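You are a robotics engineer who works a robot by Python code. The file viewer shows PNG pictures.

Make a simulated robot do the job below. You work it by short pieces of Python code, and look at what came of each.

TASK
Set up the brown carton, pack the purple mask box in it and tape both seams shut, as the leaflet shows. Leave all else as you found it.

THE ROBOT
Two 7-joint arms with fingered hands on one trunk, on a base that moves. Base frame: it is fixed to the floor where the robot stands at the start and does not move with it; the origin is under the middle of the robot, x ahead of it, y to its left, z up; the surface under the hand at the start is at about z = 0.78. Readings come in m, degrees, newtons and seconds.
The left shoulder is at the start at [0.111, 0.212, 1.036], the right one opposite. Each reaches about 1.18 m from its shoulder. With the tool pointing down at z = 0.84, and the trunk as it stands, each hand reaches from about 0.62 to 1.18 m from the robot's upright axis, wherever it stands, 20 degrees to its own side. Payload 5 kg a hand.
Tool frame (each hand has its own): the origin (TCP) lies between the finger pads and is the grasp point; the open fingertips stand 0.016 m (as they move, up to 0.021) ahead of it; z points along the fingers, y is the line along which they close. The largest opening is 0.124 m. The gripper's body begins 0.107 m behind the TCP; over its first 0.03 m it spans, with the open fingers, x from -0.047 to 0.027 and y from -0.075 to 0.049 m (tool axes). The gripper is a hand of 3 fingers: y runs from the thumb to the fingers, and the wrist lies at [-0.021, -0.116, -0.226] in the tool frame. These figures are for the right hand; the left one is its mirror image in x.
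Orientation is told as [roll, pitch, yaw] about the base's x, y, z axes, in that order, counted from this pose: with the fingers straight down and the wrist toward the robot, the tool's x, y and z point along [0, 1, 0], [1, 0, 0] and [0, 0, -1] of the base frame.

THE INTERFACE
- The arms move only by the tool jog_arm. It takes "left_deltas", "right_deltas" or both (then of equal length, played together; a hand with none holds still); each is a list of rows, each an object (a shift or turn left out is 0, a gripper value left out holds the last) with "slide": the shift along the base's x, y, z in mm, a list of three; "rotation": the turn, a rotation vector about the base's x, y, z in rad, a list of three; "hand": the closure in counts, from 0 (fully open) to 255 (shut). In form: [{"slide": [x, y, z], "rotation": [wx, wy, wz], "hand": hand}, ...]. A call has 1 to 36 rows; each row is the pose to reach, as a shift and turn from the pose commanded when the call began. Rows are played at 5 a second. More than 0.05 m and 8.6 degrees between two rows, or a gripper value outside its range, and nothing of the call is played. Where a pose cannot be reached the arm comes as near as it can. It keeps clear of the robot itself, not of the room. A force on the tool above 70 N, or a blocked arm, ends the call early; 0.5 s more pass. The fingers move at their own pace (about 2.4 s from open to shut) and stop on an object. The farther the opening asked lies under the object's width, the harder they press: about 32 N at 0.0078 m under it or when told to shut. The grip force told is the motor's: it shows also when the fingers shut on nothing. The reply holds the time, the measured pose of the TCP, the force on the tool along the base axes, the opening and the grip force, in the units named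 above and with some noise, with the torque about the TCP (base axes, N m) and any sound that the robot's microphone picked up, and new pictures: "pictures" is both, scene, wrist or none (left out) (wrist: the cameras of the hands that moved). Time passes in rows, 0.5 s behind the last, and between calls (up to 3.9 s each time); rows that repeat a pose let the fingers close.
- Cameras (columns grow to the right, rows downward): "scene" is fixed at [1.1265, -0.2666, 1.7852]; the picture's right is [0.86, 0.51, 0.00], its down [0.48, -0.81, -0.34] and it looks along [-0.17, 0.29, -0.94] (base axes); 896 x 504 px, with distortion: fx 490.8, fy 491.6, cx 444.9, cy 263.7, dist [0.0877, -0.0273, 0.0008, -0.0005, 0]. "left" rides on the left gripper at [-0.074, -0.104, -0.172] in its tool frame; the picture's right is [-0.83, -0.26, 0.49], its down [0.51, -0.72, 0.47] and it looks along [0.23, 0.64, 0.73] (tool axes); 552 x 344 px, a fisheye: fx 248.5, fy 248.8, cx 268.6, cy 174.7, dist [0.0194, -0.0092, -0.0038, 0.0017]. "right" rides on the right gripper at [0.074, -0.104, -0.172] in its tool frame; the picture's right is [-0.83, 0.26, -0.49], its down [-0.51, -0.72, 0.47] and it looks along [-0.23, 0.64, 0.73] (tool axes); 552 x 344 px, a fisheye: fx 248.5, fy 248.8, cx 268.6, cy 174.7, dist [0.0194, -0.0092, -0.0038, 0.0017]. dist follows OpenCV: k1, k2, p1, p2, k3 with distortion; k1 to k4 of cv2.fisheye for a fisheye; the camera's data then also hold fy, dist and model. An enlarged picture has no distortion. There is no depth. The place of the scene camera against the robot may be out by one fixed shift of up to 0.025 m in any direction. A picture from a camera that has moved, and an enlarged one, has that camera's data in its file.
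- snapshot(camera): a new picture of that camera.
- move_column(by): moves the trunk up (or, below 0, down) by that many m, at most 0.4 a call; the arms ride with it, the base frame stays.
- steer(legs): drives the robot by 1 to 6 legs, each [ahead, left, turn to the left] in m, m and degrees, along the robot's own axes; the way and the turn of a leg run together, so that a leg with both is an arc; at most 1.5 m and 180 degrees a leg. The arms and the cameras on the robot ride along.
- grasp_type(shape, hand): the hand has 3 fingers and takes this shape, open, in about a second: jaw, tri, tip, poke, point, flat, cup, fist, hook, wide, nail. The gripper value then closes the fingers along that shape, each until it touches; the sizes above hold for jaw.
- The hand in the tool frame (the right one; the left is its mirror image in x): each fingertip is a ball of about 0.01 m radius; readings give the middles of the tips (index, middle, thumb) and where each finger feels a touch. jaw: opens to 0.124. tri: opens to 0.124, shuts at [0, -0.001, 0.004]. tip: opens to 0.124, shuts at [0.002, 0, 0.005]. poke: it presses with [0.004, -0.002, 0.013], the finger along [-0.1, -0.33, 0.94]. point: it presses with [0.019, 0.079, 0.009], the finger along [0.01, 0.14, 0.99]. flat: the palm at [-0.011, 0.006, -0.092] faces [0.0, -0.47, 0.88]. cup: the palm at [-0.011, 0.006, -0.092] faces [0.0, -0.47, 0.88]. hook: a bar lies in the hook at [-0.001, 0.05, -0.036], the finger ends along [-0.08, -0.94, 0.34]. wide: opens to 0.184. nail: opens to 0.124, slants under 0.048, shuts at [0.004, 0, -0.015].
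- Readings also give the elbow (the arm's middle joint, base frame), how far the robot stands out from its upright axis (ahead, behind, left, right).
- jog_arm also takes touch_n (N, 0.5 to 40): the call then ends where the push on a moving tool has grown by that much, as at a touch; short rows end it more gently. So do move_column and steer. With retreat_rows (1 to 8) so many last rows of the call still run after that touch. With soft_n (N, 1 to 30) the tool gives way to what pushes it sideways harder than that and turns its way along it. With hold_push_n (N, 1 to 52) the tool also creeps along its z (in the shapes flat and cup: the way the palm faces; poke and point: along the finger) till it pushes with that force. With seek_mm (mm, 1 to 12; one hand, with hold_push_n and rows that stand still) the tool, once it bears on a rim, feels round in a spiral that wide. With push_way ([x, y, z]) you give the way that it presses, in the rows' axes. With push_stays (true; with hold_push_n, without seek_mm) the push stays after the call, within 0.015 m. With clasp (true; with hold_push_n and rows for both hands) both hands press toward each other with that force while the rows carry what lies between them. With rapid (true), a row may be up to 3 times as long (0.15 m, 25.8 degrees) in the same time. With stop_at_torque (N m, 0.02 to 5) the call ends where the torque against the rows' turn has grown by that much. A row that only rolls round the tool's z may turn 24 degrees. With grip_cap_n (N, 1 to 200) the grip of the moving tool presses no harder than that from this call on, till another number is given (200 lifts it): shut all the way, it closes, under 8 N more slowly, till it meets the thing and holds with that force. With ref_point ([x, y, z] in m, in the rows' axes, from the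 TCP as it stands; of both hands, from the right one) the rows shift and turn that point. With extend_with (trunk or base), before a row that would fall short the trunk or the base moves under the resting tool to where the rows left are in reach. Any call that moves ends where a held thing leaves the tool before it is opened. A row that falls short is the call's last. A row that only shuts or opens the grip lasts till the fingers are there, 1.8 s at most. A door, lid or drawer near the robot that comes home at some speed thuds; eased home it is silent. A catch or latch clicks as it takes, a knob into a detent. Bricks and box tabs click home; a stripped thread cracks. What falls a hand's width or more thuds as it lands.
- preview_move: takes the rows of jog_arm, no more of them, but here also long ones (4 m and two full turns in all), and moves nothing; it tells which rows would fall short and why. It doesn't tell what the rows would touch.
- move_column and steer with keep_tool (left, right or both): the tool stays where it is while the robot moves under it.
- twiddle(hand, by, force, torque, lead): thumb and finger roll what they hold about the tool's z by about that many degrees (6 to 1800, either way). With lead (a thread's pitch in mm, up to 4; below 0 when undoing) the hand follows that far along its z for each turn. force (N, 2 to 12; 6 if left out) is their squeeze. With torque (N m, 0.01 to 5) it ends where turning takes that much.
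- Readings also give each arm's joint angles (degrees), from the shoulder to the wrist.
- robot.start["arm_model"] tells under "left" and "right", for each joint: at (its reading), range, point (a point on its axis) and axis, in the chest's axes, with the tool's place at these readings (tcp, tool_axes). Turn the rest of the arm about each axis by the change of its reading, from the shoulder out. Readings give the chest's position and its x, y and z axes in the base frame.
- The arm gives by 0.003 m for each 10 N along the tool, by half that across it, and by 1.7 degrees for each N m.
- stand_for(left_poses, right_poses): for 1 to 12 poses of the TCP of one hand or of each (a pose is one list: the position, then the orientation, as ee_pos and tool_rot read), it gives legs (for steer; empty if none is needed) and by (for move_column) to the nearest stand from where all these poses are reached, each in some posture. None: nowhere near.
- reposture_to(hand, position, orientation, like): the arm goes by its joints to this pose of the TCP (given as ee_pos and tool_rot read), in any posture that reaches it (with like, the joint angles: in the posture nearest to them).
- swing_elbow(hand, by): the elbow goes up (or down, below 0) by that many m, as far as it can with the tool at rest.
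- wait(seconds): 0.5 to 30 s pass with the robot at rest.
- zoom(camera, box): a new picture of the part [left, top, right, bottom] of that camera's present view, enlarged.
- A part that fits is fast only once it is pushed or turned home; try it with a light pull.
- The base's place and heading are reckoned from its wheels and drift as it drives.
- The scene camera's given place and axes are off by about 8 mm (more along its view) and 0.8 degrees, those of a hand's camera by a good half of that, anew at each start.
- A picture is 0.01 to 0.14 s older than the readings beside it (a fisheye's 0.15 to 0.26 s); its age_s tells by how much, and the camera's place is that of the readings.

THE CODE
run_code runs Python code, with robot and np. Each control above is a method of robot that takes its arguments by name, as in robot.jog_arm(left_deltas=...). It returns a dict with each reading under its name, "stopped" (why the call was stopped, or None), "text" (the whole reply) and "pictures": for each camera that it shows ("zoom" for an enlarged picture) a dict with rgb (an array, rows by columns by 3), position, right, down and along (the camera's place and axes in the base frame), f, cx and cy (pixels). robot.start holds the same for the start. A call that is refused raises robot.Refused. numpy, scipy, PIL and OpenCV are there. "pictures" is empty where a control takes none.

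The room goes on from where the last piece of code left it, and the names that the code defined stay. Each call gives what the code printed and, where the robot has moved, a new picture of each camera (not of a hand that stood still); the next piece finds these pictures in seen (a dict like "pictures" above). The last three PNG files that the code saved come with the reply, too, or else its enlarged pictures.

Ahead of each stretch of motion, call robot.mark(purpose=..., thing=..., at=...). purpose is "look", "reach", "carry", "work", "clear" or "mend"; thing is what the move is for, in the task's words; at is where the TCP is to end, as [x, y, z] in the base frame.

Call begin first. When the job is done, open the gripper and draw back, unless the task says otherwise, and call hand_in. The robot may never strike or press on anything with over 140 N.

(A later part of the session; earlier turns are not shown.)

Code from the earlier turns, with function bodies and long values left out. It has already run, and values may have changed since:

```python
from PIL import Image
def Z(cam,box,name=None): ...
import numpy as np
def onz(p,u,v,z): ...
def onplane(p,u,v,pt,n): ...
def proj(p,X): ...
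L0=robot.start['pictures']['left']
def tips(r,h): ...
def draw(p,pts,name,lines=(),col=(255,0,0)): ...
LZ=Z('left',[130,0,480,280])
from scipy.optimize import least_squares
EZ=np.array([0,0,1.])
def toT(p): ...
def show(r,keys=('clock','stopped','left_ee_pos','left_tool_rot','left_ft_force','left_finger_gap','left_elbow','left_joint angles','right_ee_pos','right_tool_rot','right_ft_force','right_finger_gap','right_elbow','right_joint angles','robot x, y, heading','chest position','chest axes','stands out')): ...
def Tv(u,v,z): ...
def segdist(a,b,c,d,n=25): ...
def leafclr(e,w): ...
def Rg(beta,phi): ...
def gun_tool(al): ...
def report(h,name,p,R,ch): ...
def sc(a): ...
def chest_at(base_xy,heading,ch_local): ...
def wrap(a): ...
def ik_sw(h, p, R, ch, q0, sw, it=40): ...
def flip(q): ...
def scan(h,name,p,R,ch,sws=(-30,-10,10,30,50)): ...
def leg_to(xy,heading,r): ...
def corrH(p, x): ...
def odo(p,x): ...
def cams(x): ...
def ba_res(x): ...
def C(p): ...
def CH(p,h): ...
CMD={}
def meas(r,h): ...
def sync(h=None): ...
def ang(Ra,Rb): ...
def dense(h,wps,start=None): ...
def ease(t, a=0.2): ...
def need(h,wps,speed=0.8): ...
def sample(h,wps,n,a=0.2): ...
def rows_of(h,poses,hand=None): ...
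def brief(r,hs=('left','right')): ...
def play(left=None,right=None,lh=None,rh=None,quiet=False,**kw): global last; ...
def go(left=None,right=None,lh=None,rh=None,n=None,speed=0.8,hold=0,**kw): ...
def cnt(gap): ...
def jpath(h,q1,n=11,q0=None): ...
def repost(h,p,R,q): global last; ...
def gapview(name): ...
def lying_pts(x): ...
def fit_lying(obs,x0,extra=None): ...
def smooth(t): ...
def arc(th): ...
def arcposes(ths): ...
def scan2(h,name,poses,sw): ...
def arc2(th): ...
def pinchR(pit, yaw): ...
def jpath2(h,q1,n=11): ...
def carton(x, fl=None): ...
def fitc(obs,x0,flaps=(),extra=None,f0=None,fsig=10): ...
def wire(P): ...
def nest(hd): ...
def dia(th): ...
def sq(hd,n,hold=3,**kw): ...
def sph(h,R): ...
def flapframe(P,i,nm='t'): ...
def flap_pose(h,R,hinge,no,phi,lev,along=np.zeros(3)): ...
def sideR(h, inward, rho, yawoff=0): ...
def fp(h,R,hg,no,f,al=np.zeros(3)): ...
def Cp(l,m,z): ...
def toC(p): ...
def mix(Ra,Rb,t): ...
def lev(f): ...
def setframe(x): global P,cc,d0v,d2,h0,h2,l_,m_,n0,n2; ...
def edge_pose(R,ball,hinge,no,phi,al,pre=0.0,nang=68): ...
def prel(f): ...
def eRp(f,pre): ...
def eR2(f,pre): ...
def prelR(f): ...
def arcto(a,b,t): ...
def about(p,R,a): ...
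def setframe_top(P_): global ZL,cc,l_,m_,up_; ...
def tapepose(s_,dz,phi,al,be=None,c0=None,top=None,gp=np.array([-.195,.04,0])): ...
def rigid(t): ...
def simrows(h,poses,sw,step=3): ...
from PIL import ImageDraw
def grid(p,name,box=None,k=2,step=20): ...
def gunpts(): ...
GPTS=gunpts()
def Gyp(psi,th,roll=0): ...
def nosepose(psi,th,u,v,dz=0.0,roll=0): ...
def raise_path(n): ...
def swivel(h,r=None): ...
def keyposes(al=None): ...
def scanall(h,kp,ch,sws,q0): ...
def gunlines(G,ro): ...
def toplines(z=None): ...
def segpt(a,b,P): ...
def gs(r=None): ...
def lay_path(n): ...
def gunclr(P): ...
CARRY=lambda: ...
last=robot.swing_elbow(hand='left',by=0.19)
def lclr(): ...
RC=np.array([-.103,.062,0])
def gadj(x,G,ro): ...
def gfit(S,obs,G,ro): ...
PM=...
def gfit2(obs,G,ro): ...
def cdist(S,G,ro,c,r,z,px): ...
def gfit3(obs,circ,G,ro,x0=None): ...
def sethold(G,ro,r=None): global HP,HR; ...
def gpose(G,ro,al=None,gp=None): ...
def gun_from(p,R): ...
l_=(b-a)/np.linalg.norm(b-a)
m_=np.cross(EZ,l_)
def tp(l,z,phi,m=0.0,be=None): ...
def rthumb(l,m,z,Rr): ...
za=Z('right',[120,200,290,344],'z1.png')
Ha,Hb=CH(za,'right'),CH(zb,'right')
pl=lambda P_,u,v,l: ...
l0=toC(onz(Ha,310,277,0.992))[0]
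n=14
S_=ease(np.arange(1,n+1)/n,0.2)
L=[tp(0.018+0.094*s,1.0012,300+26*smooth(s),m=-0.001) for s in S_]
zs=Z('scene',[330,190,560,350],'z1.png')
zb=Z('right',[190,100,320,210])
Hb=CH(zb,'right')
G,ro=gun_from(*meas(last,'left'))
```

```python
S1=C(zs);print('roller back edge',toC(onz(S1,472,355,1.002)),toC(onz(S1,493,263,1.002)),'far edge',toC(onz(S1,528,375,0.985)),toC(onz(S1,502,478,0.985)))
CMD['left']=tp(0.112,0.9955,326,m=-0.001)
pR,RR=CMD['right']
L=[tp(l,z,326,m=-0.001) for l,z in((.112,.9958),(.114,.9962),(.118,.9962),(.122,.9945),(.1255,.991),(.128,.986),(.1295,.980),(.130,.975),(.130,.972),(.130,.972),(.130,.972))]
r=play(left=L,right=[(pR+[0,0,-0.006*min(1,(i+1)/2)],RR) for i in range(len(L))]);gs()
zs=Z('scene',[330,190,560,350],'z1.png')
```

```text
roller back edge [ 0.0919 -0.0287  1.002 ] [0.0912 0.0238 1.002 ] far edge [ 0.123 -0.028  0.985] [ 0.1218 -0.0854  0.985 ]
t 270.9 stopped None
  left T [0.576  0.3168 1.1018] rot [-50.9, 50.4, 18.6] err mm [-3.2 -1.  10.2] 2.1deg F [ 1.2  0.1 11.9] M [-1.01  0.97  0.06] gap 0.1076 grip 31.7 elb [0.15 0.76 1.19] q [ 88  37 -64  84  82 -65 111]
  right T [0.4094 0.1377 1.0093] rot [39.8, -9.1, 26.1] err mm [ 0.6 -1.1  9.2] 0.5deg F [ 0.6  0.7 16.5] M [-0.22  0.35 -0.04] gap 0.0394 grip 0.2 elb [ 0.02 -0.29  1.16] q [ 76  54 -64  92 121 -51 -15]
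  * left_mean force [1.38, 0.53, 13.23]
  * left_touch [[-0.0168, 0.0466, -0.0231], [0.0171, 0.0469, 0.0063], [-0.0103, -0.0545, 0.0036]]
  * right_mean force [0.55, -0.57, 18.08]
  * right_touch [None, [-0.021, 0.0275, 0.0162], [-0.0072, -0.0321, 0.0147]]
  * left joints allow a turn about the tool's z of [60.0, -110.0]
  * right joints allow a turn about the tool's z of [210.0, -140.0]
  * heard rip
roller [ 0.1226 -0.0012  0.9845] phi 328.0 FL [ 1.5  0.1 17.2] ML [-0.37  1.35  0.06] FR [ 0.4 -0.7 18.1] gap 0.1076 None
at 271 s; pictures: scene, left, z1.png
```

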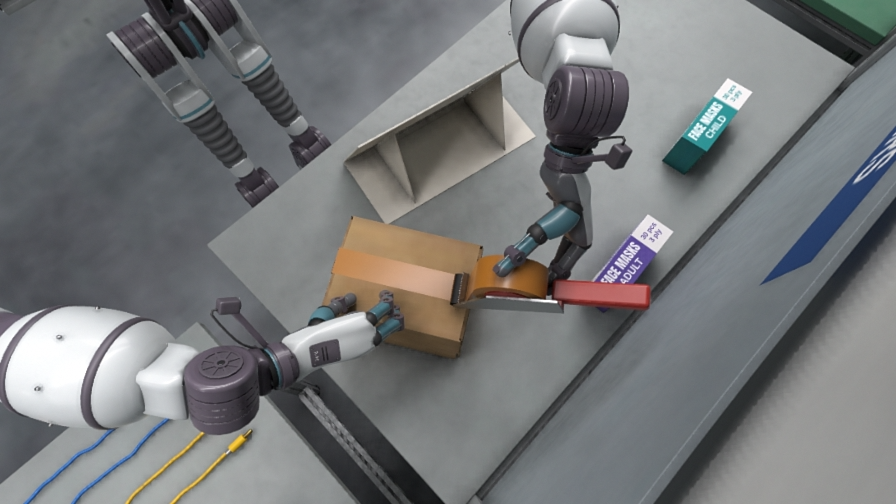

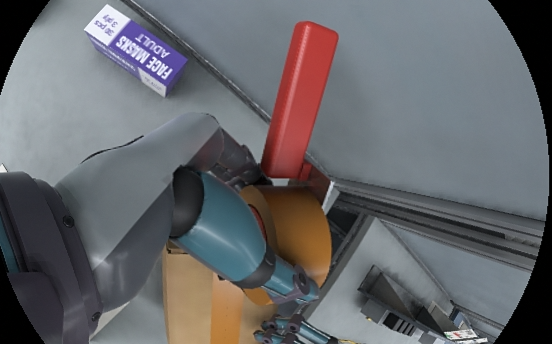

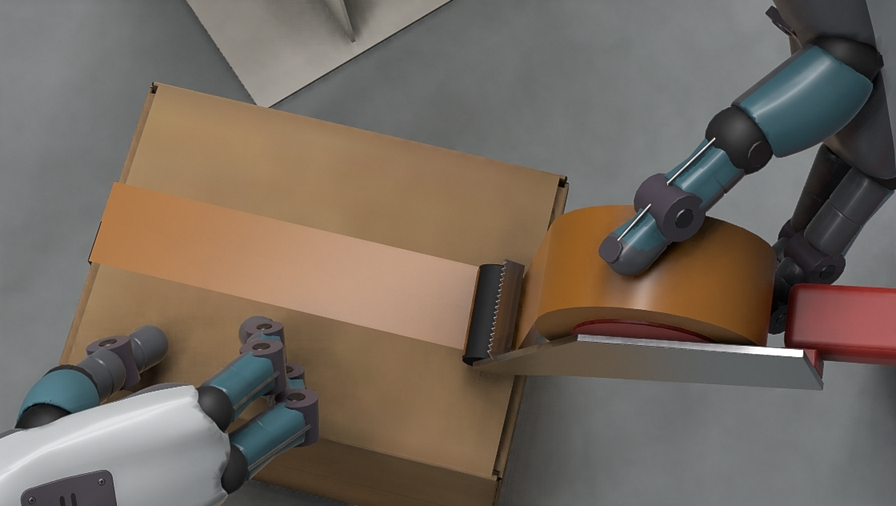

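```python
robot.mark(purpose='mend',thing='tape gun (roller short of the far edge)',at=[float(x) for x in tp(.122,.993,326)[0]])
pR,RR=CMD['right']
L=[tp(0.130-0.008*s,0.972+0.021*s,326,m=-0.001) for s in (.15,.4,.65,.9,1,1,1)]
r=play(left=L,right=[(pR+[0,0,0.002*min(1,(i+1)/3)],RR) for i in range(len(L))]);gs()
zs=Z('scene',[440,240,665,345],'z1.png');S1=C(zs)
zl=Z('left',[200,10,400,310]);Image.fromarray(zl['rgb']).save('z2.png');H1=CH(zl,'left')
zb=Z('right',[220,0,350,170]);Hb=CH(zb,'right');G,ro=gun_from(*meas(last,'left'));draw(Hb,[],'z3.png',gunlines(G,ro))
```

```text
t 273.6 stopped None
  left T [0.572  0.3131 1.1135] rot [-49.4, 47.9, 19.6] err mm [-0.3 -0.6  0.9] 0.8deg F [-0.2 -0.1 -1.5] M [-0.11  0.15  0.02] gap 0.1082 grip 32.3 elb [0.15 0.76 1.2 ] q [ 89  37 -64  86  80 -66 113]
  right T [0.4106 0.1388 1.0116] rot [39.8, -9.1, 26.0] err mm [1.9 0.1 9.5] 0.5deg F [-0.1  1.1 14.7] M [-0.23  0.37  0.  ] gap 0.0393 grip 0.0 elb [ 0.03 -0.29  1.17] q [ 76  54 -64  92 120 -51 -14]
  * left_mean force [0.22, -0.32, -0.79]
  * left_touch [[-0.0062, 0.0482, 0.0087], [0.0166, 0.052, 0.0061], [-0.0039, -0.0521, 0.0064]]
  * right_mean force [0.9, 1.27, 14.32]
  * right_touch [None, None, [-0.0074, -0.0336, 0.0159]]
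  * left joints allow a turn about the tool's z of [60.0, -110.0]
  * right joints allow a turn about the tool's z of [210.0, -140.0]
  * heard rip
roller [0.1223 0.0001 0.9934] phi 325.6 FL [ 0.1 -0.4  3.2] ML [-0.02  0.18  0.02] FR [ 1.2  1.  14.3] gap 0.1082 None
at 274 s; pictures: scene, left, z1.png, z2.png, z3.png
```

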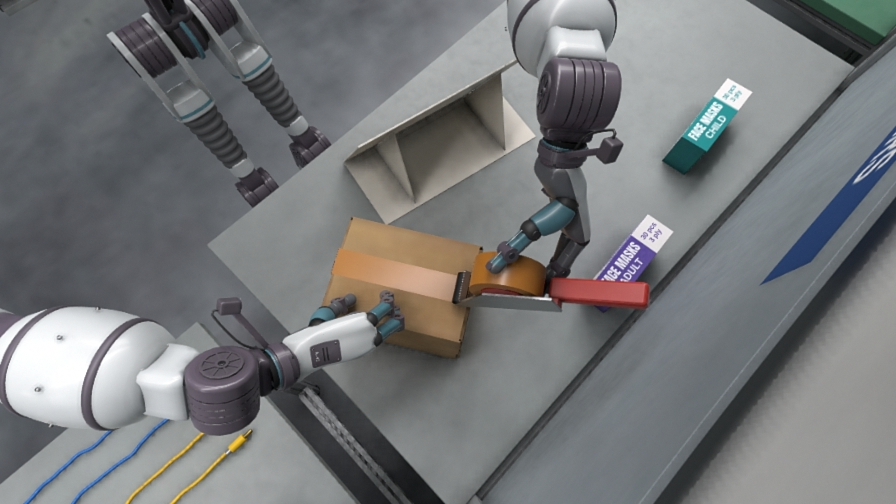

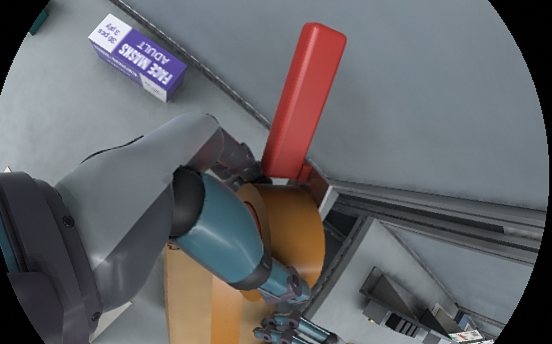

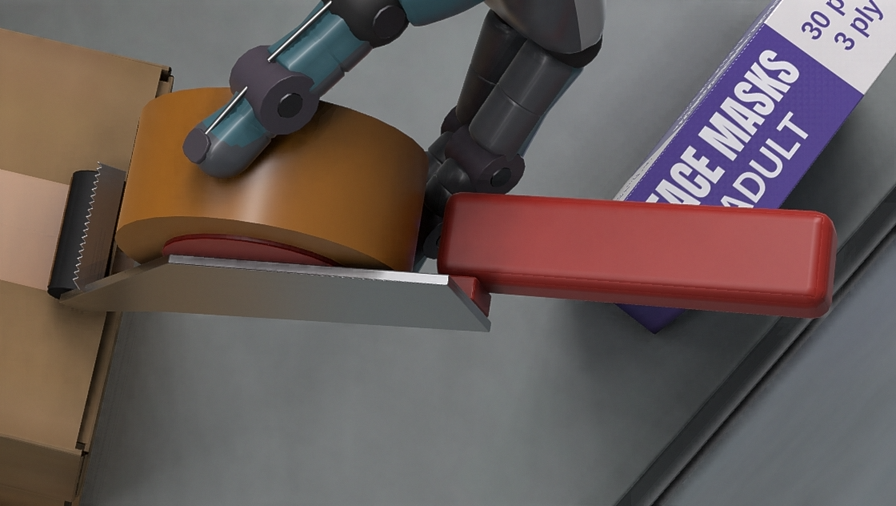

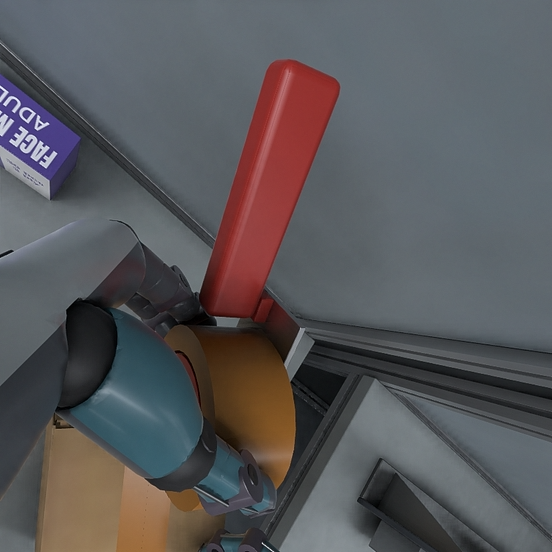

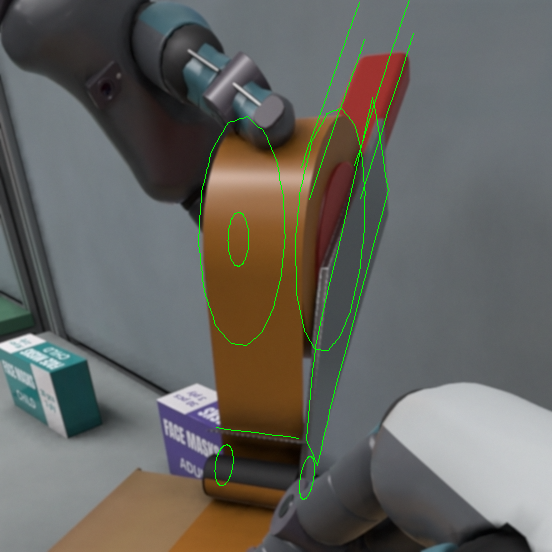

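```python
def gfit4(obs,circ,G,ro,zc=None):
    def res(x):
        G2,r2=gadj(x,G,ro);o=[]
        for S,k,v,sg in obs:
            X=r2+G2@PM[k];d=np.linalg.norm(X-np.array(S['position']))
            o+=list((proj(S,X)-np.array(v))*d/S['f']/sg)
        for S,c,rr,z,px,sg in circ:o+=[e/sg for e in cdist(S,G2,r2,c,rr,z,px)]
        if zc:o.append((r2[2]-zc)/0.0015)
        return np.r_[o,x[1]/.015,x[2]/.004,x[3]/4,x[4]/8,x[5]/.005]
    f=least_squares(res,np.array([7,0,0,0,0,0.]),x_scale=[1,.001,.001,1,1,.001]);return f,gadj(f.x,G,ro)
G,ro=gun_from(*meas(last,'left'))
f,(G2,r2)=gfit4([(S1,'py',(449,285),.002),(S1,'my',(490,331),.002),(S1,'hr',(830,266),.004),(H1,'py',(314,343),.002),(H1,'he',(313,68),.004)],
 [(S1,RC,.0535,-.024,[(116,237),(130,220),(170,216),(250,224),(330,246),(390,270)],.0015),(S1,RC,.0535,.024,[(145,105),(180,89),(340,106),(400,128),(425,150)],.0015),
  (S1,(0,0),.012,-.025,[(48,291)],.001),(S1,(0,0),.012,.025,[(73,172)],.001),(H1,RC,.0535,-.024,[(280,352),(296,420),(285,480)],.002),(H1,RC,.0535,.024,[(168,335),(185,327),(210,375),(215,420)],.002)],G,ro,1.003)
print(f.x,np.round(f.fun,1),toC(r2),toC(ro));print(np.round(np.array([l_,m_,EZ])@G2,3))
draw(S1,[],'z1.png',gunlines(G2,r2));draw(Hb,[],'z2.png',gunlines(G2,r2))
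c2=r2+G2@RC;p,R=meas(last,'left')
print([G2.T@(t-c2) for t in tips(last,'left')],[G2.T@(p+R@np.array(t)-c2) for t in last['left_touch']])
print('far edge',toC(onz(S1,121,313,0.985)),toC(onz(S1,90,452,0.985)),toC(onz(S1,173,78,0.985)),'flap end',toC(onz(S1,107,314,0.991)))
```

```text
[ 8.238   0.0019  0.0065 -1.4081  0.5721 -0.0034] [-2.5 -1.  -1.6 -0.2  0.3  0.1 -2.4 -1.9  1.4 -0.1 -0.2  0.7  0.2 -0.2 -0.8 -0.1  0.3  0.4  0.1  0.8  0.4  0.3  0.8 -0.4  0.1 -0.2  0.8  0.7  0.1 -0.   2.
  0.1  1.6 -0.4  0.1 -0.7] [ 0.1019 -0.003   1.0059] [0.1223 0.0001 0.9934]
[[-0.897 -0.442 -0.015]
 [-0.002 -0.029  1.   ]
 [-0.442  0.897  0.025]]
[array([-0.0341, -0.0547, -0.0022]), array([-0.0195, -0.0618,  0.0138]), array([-0.0026,  0.0533, -0.    ])] [array([-0.0308, -0.0485, -0.0025]), array([-0.0161, -0.0565,  0.0137]), array([-0.003 ,  0.0479,  0.0001])]
far edge [ 0.122 -0.026  0.985] [ 0.1224 -0.0865  0.985 ] [0.1212 0.0829 0.985 ] flap end [ 0.1164 -0.0294  0.991 ]
at 274 s; pictures: z1.png, z2.png
```

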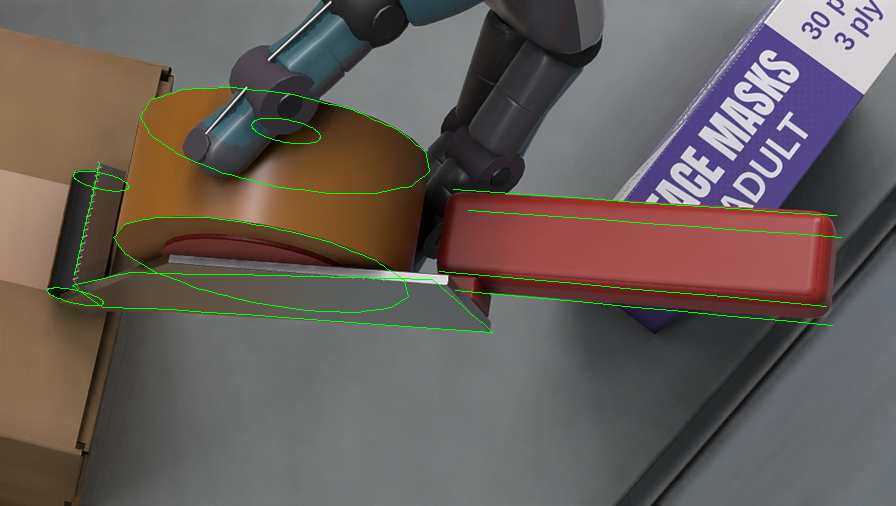

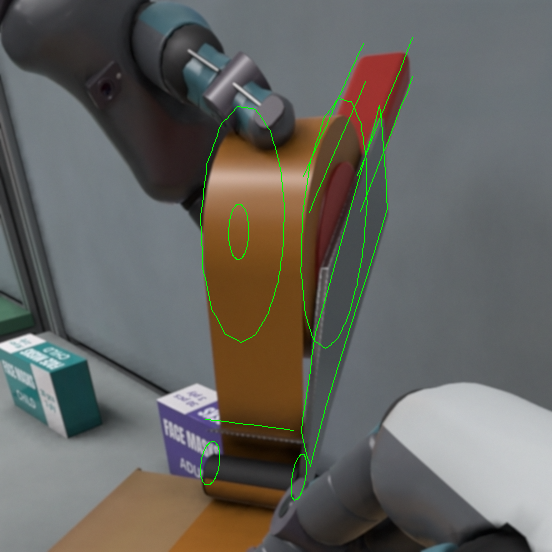

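```python
sethold(G2,Cp(0.103,-0.002,1.002))
robot.mark(purpose='work',thing='tape on bottom seam',at=[float(x) for x in tp(.125,.997,325)[0]])
L=[tp(l,z,ph,m=-0.002) for l,z,ph in((.104,1.001,333),(.107,1.001,331.5),(.111,1.001,329.5),(.115,1.001,327.5),(.119,1.0005,326),(.122,.999,325),(.124,.9975,325),(.124,.9975,325),(.124,.9975,325))]
r=play(left=L);gs()
zs=Z('scene',[420,240,560,345]);S1=C(zs);G,ro=gun_from(*meas(last,'left'));draw(S1,[],'z1.png',gunlines(G,ro))
```

```text
t 275.8 stopped None
  left T [0.5732 0.3165 1.1211] rot [-51.2, 38.6, 17.2] err mm [-0.7  0.4  1.2] 0.7deg F [ 1.8  2.3 -1.3] M [ 0.07 -0.06  0.03] gap 0.1081 grip 32.4 elb [0.15 0.77 1.21] q [ 90  38 -66  90  72 -62 113]
  * left_mean force [2.27, 0.31, -1.45]
  * left_touch [[-0.0056, 0.0481, 0.0074], [0.0171, 0.0514, 0.0064], [-0.004, -0.0519, 0.0071]]
  * right_mean force [-0.06, 0.16, 14.15]
  * right_touch [None, None, [-0.0065, -0.0319, 0.0148]]
  * left joints allow a turn about the tool's z of [60.0, -110.0]
roller [ 0.1248 -0.0003  0.998 ] phi 324.4 FL [ 2.3 -0.4  2.6] ML [ 0.03 -0.08  0.03] FR [-0.   0.2 14.2] gap 0.1081 None
at 276 s; pictures: scene, left, z1.png
```

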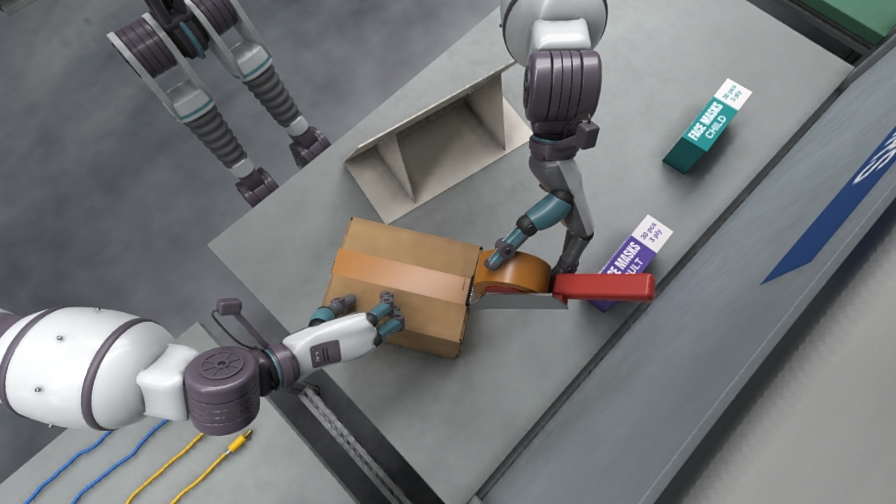

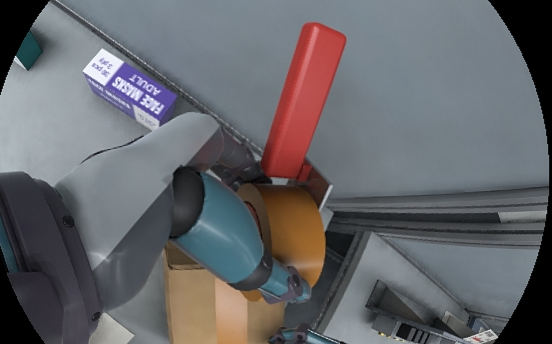

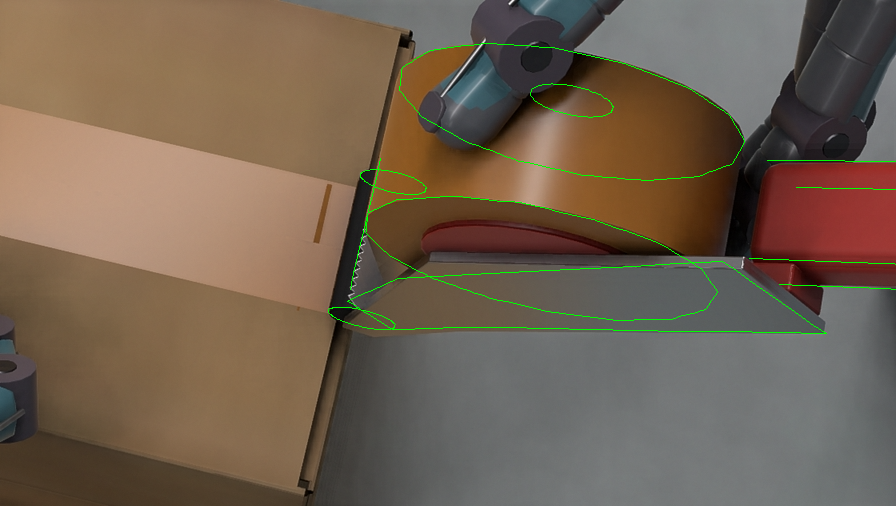

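```python
L=[tp(l,z,326,m=-0.002) for l,z in((.126,.9955),(.128,.992),(.1295,.988),(.1305,.983),(.131,.977),(.131,.974),(.131,.974),(.131,.974))]
r=play(left=L);gs()
zs=Z('scene',[420,240,560,345]);S1=C(zs);G,ro=gun_from(*meas(last,'left'));draw(S1,[],'z1.png',gunlines(G,ro))
```

```text
t 277.6 stopped None
  left T [0.581  0.3197 1.096 ] rot [-51.1, 39.2, 17.5] err mm [-0.7 -1.   0.7] 1.0deg F [ 2.3  2.  -3.6] M [ 0.21 -0.32  0.02] gap 0.1082 grip 31.9 elb [0.15 0.76 1.2 ] q [ 88  38 -66  88  72 -61 111]
  * left_mean force [2.98, 0.92, -4.33]
  * left_touch [[-0.0053, 0.0489, 0.0078], [0.0168, 0.0528, 0.0063], [-0.0044, -0.0508, 0.0071]]
  * right_mean force [-0.75, -0.32, 14.44]
  * right_touch [None, [-0.022, 0.0269, 0.0159], [-0.0069, -0.0331, 0.0154]]
  * left joints allow a turn about the tool's z of [60.0, -120.0]
  * heard rip
roller [ 0.1319 -0.0017  0.9736] phi 325.0 FL [ 3.1  0.  -0.3] ML [ 0.02 -0.38  0.02] FR [-0.8 -0.1 14.4] gap 0.1082 None
at 278 s; pictures: scene, left, z1.png
```

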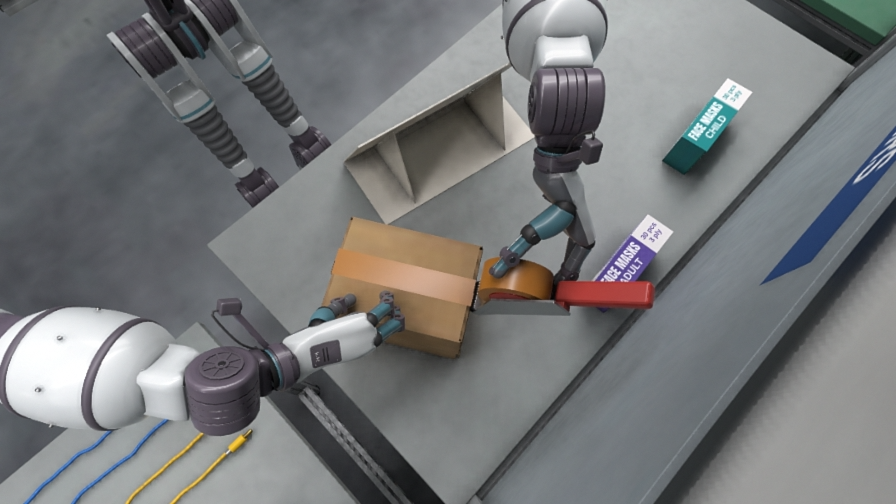

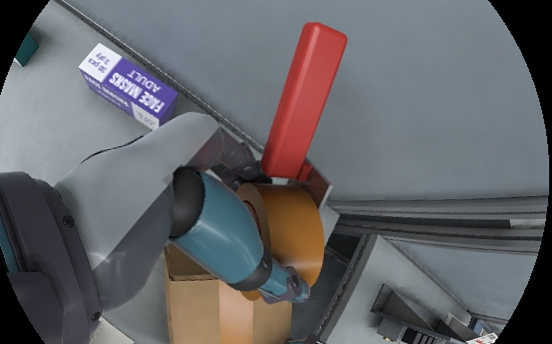

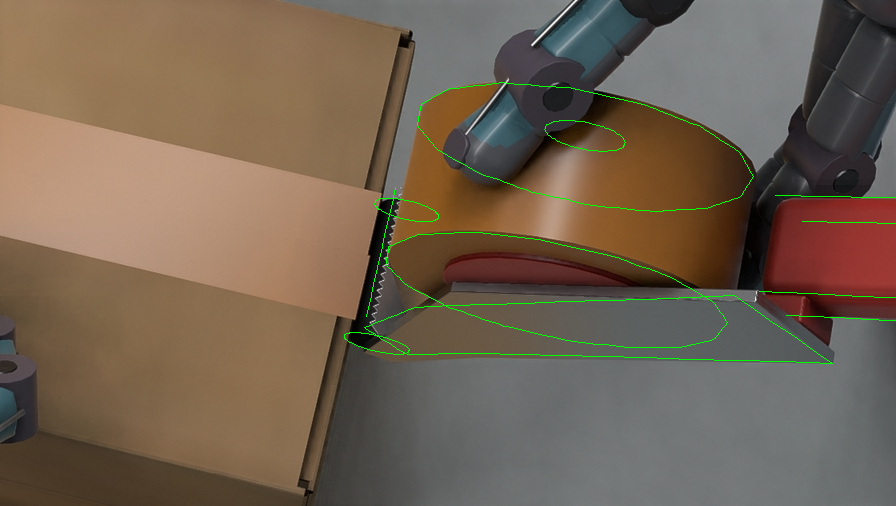

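```python
robot.mark(purpose='work',thing='tape on bottom seam, far end wall',at=[float(x) for x in tp(.131,.93,326)[0]])
L=[tp(0.131,z,326,m=-0.002) for z in 0.974-0.044*ease(np.arange(1,9)/8,0.2)]
r=play(left=L+[L[-1]]*2,hold_push_n=3.2,push_way=[float(x) for x in -l_]);gs()
zs=Z('scene',[420,250,560,355]);S1=C(zs);G,ro=gun_from(*meas(last,'left'));draw(S1,[],'z1.png',gunlines(G,ro))
```

```text
t 280.0 stopped None
  left T [0.5823 0.3209 1.0533] rot [-51.2, 38.9, 17.2] err mm [0. 0. 0.] 1.3deg F [ 2.8  1.9 -3.5] M [ 0.26 -0.32 -0.02] gap 0.1079 grip 32.0 elb [0.14 0.76 1.17] q [ 85  38 -66  87  70 -58 110]
  * left_mean force [3.28, 0.84, -3.9]
  * left_touch [[-0.0054, 0.0489, 0.0079], [0.0163, 0.0519, 0.0053], [-0.0061, -0.0512, 0.0062]]
  * right_mean force [-0.68, -0.73, 14.96]
  * right_touch [None, [-0.0213, 0.0263, 0.0158], [-0.0071, -0.0317, 0.0148]]
  * left joints allow a turn about the tool's z of [50.0, -120.0]
  * heard snap, rip
roller [ 0.1342 -0.0013  0.9306] phi 324.7 FL [ 3.4 -0.1  0.1] ML [ 0.06 -0.4  -0.02] FR [-0.9 -0.5 15. ] gap 0.1079 None
at 280 s; pictures: scene, left, z1.png
```

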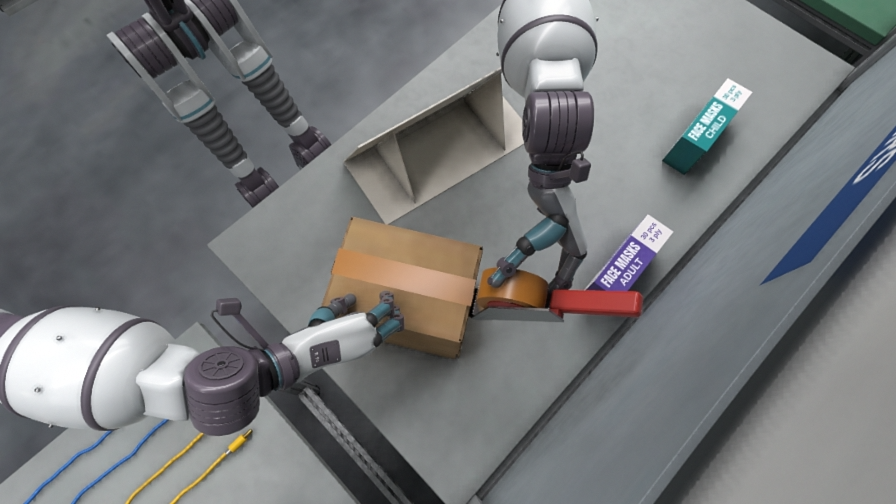

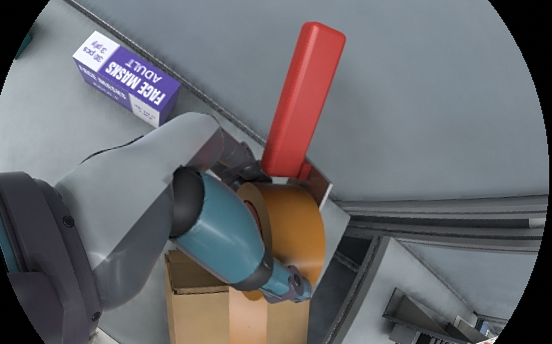

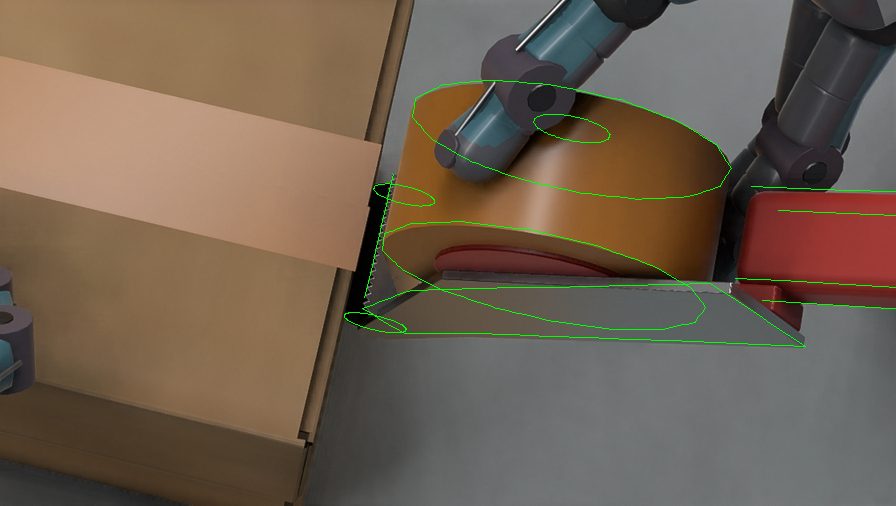

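```python
print(last['text'][-300:])
zl=Z('left',[150,235,320,344],'z2.png')
zs=Z('scene',[455,270,495,325],'z1.png')
p,R=meas(last,'left');print(toC(p+R@[-.074,-.104,-.172]))
```

```text
of: [50.0, -120.0]
trunk travel left (down, up): [-0.506, 0.057]
robot x, y, heading: [0.2859, 0.1613, -14.8]
stands out: [0.924, 0.26, 0.572, 0.669]
chest position: [0.3112, 0.154, 1.325]
chest axes: [[0.9156, -0.2456, -0.3185], [0.2589, 0.9659, -0.0004], [0.3077, -0.0821, 0.9479]]
heard: snap, rip
[0.2187 0.0928 1.2474]
at 280 s; pictures: z2.png, z1.png
```

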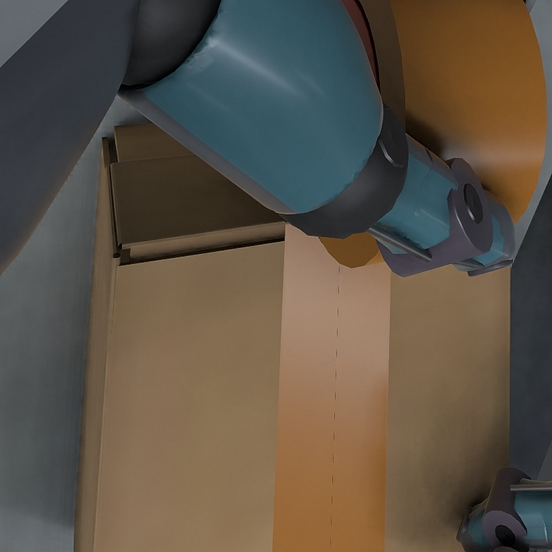

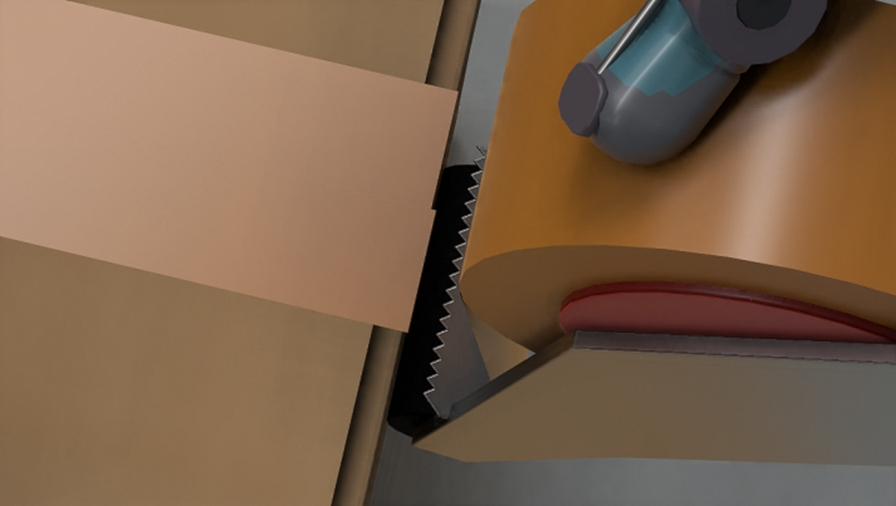

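```python
robot.mark(purpose='work',thing='cut the tape',at=[float(x) for x in tp(.134,.93,309)[0]])
CMD['left']=tp(0.1325,0.930,326,m=-0.002)
L=[tp(0.1325+0.0015*s,0.930,326-17*s,m=-0.002) for s in ease(np.arange(1,7)/6,0.2)]
r=play(left=L+[L[-1]]*2);gs()
zs=Z('scene',[440,260,520,335],'z1.png')
```

```text
t 281.7 stopped None
  left T [0.5508 0.3014 1.066 ] rot [-51.5, 22.1, 17.4] err mm [-0.6 -1.2  1. ] 1.1deg F [ 3.1  2.2 -2.4] M [ 0.26 -0.28 -0.02] gap 0.1075 grip 31.8 elb [0.13 0.78 1.18] q [ 85  40 -70 100  48 -57 121]
  * left_mean force [3.71, 1.5, -2.9]
  * left_touch [[-0.0066, 0.0494, 0.008], [0.0183, 0.0526, 0.0065], [-0.0054, -0.0511, 0.0066]]
  * right_mean force [-1.08, -0.02, 13.81]
  * right_touch [None, [-0.0225, 0.0267, 0.0152], [-0.007, -0.0331, 0.015]]
  * left joints allow a turn about the tool's z of [360.0, -100.0]
  * heard snap
roller [ 0.1354 -0.0022  0.9305] phi 307.9 FL [4.  0.4 1.1] ML [ 0.08 -0.37 -0.02] FR [-1.   0.3 13.8] gap 0.1075 None
at 282 s; pictures: scene, left, z1.png
```

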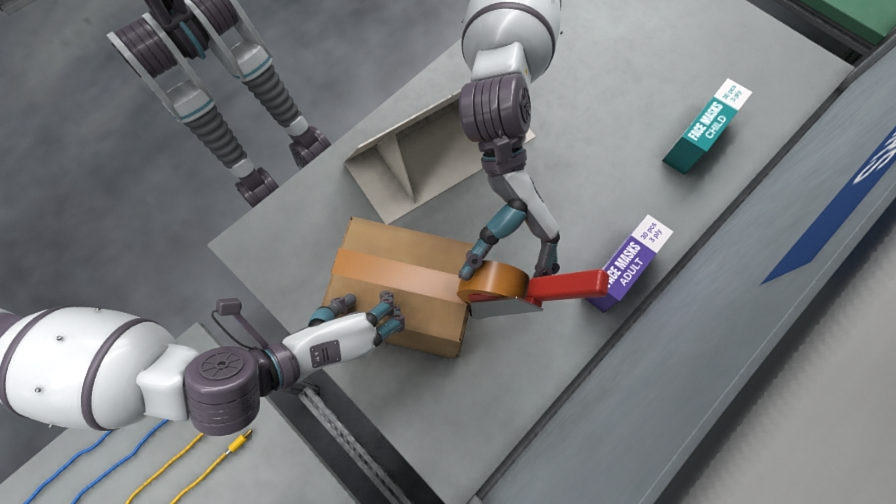

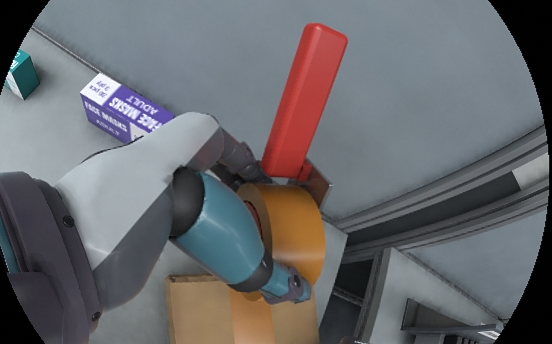

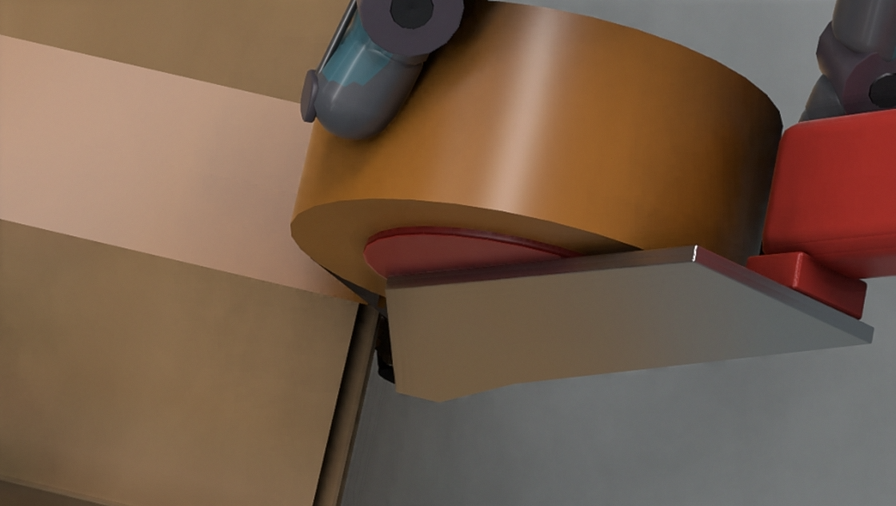

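```python
robot.mark(purpose='clear',thing='tape gun',at=[float(x) for x in tp(.178,.945,314)[0]])
r=go(left=[tp(0.15,0.932,309,m=-0.002),tp(0.178,0.945,314,m=-0.015)],n=6,hold=1);gs()
zl=Z('left',[170,250,320,344],'z2.png');H1=CH(zl,'left')
zs=Z('scene',[455,265,500,330],'z1.png');S1=C(zs)
```

```text
t 283.5 stopped None
  left T [0.6037 0.3191 1.0787] rot [-51.6, 27.9, 17.3] err mm [-2.2 -0.9  1.5] 0.4deg F [ 0.1  0.3 -3.4] M [ 0.02 -0.    0.01] gap 0.1065 grip 31.9 elb [0.15 0.76 1.19] q [ 88  37 -68  89  61 -56 112]
  * left_touch [[-0.0062, 0.0482, 0.0081], [0.0178, 0.0513, 0.0061], [-0.0045, -0.0516, 0.006]]
  * right_touch [None, [-0.0208, 0.0262, 0.0156], [-0.0067, -0.033, 0.0143]]
  * left joints allow a turn about the tool's z of [50.0, -120.0]
roller [ 0.1763 -0.0145  0.9463] phi 313.7 FL [0.3 0.2 0.6] ML [ 0.02 -0.02  0.01] FR [-0.3  0.3 14.2] gap 0.1065 None
at 284 s; pictures: scene, left, z2.png, z1.png
```

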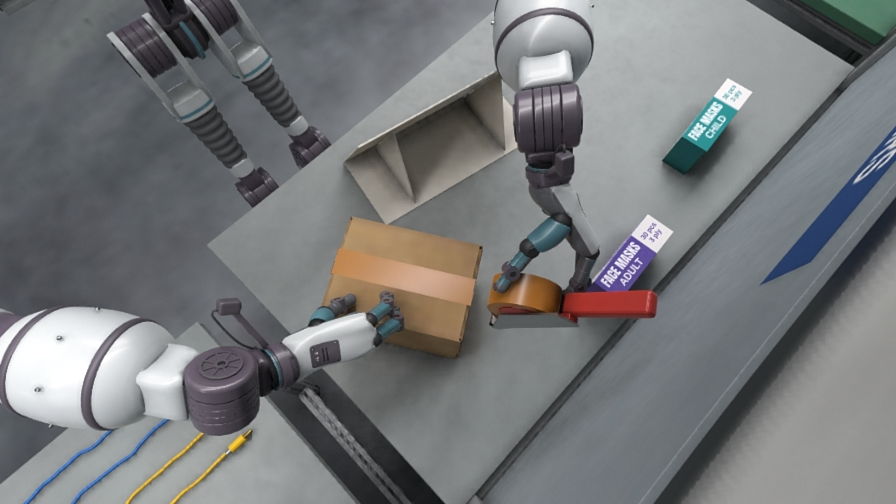

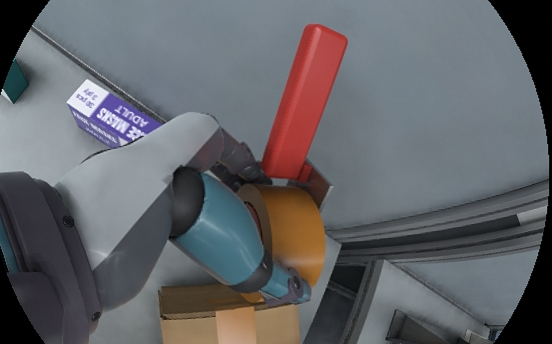

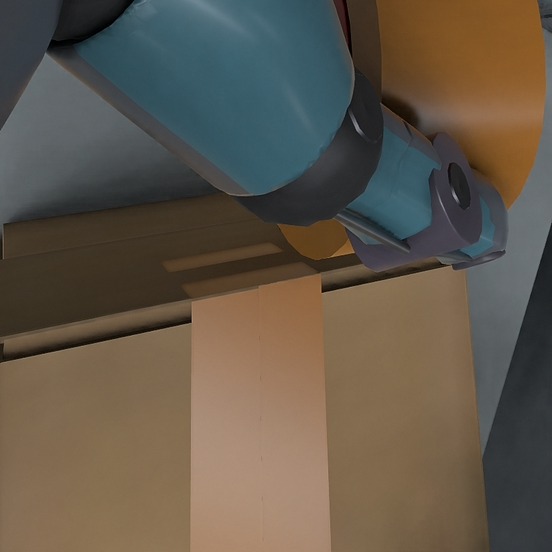

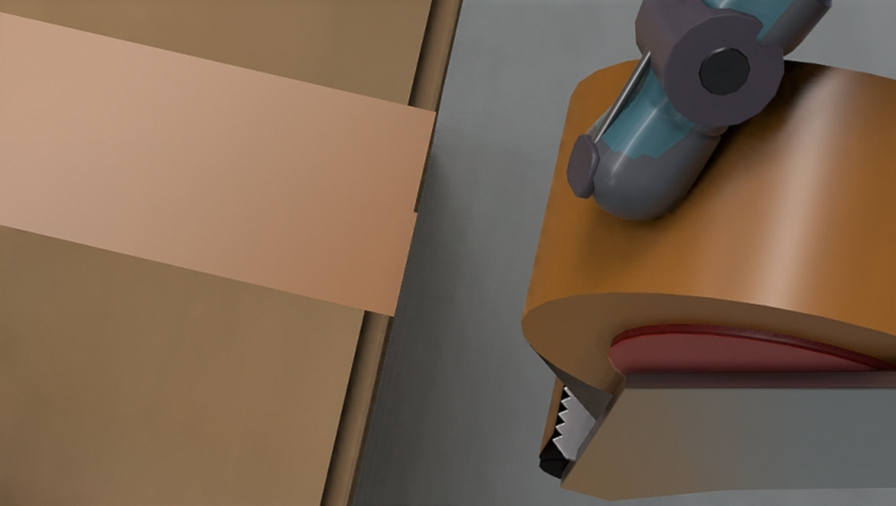

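```python
l0=toC(onz(H1,192,301,0.992));print('edge',l0)
for px in[(180,285),(168,272),(163,262)]:print(px,pl(H1,*px,l0[0]))
import os,glob
print(sorted((os.path.getmtime(f),f) for f in glob.glob('*.png'))[:60])
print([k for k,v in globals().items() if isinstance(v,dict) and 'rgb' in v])
```

```text
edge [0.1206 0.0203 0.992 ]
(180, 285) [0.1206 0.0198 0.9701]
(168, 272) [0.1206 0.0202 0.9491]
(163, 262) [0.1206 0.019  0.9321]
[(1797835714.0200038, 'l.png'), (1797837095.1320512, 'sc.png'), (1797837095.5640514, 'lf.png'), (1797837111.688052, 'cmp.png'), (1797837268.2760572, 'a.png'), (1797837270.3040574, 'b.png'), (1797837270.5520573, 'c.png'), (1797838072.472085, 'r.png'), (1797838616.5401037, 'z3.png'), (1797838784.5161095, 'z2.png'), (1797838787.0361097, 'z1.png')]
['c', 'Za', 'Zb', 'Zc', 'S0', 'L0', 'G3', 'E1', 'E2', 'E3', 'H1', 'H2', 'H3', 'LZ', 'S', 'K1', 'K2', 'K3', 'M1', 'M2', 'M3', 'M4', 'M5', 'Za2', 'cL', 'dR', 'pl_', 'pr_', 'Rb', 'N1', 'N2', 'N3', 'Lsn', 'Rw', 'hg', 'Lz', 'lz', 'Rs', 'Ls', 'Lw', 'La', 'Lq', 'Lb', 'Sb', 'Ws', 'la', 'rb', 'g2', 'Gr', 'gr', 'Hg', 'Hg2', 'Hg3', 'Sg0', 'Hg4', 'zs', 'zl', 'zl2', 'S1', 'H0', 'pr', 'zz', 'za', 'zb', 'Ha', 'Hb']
at 284 s; pictures: none, as the robot has not moved
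```

```python
names=['c','Za','Zb','Zc','L0','G3','E1','E2','E3','H2','H3','LZ','S','K1','K2','K3','M1','M2','M3','M4','M5','Za2','cL','dR','Lsn','Lz','lz','Ls','Lw','La']
im=Image.new('RGB',(6*200,5*200));d=ImageDraw.Draw(im)
for i,k in enumerate(names):
    t=Image.fromarray(globals()[k]['rgb']);t.thumbnail((200,200));im.paste(t,(i%6*200,i//6*200));d.text((i%6*200+3,i//6*200+3),k,fill=(255,255,0))
im.save('a.png')
```

```text
at 284 s; pictures: a.png
```

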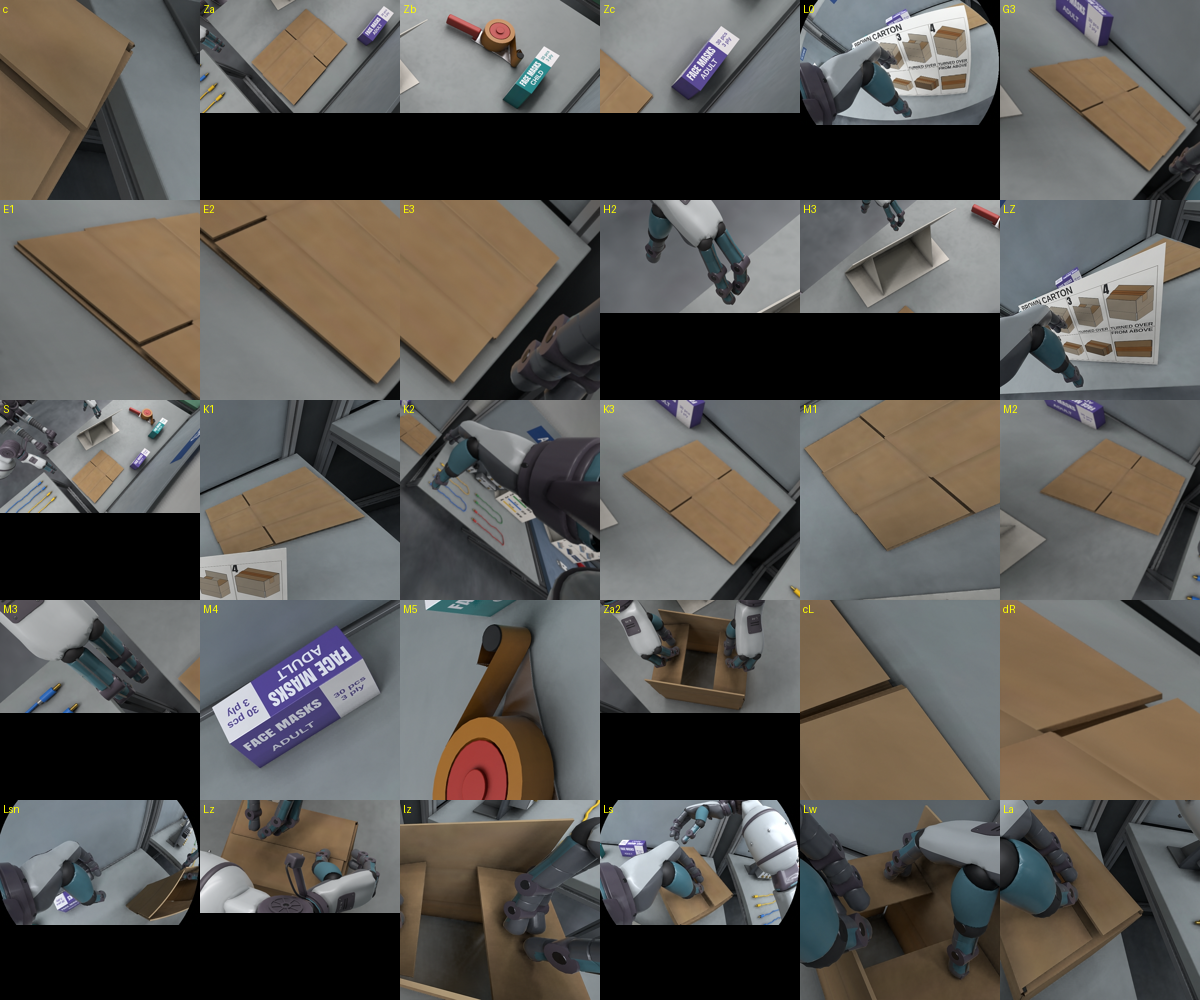

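```python
Image.fromarray(LZ['rgb']).crop((0,100,480,480)).resize((1200,950),Image.LANCZOS).save('a.png')
Image.fromarray(L0['rgb']).crop((130,0,490,290)).resize((1260,1015),Image.LANCZOS).save('b.png')
```

```text
at 284 s; pictures: a.png, b.png
```

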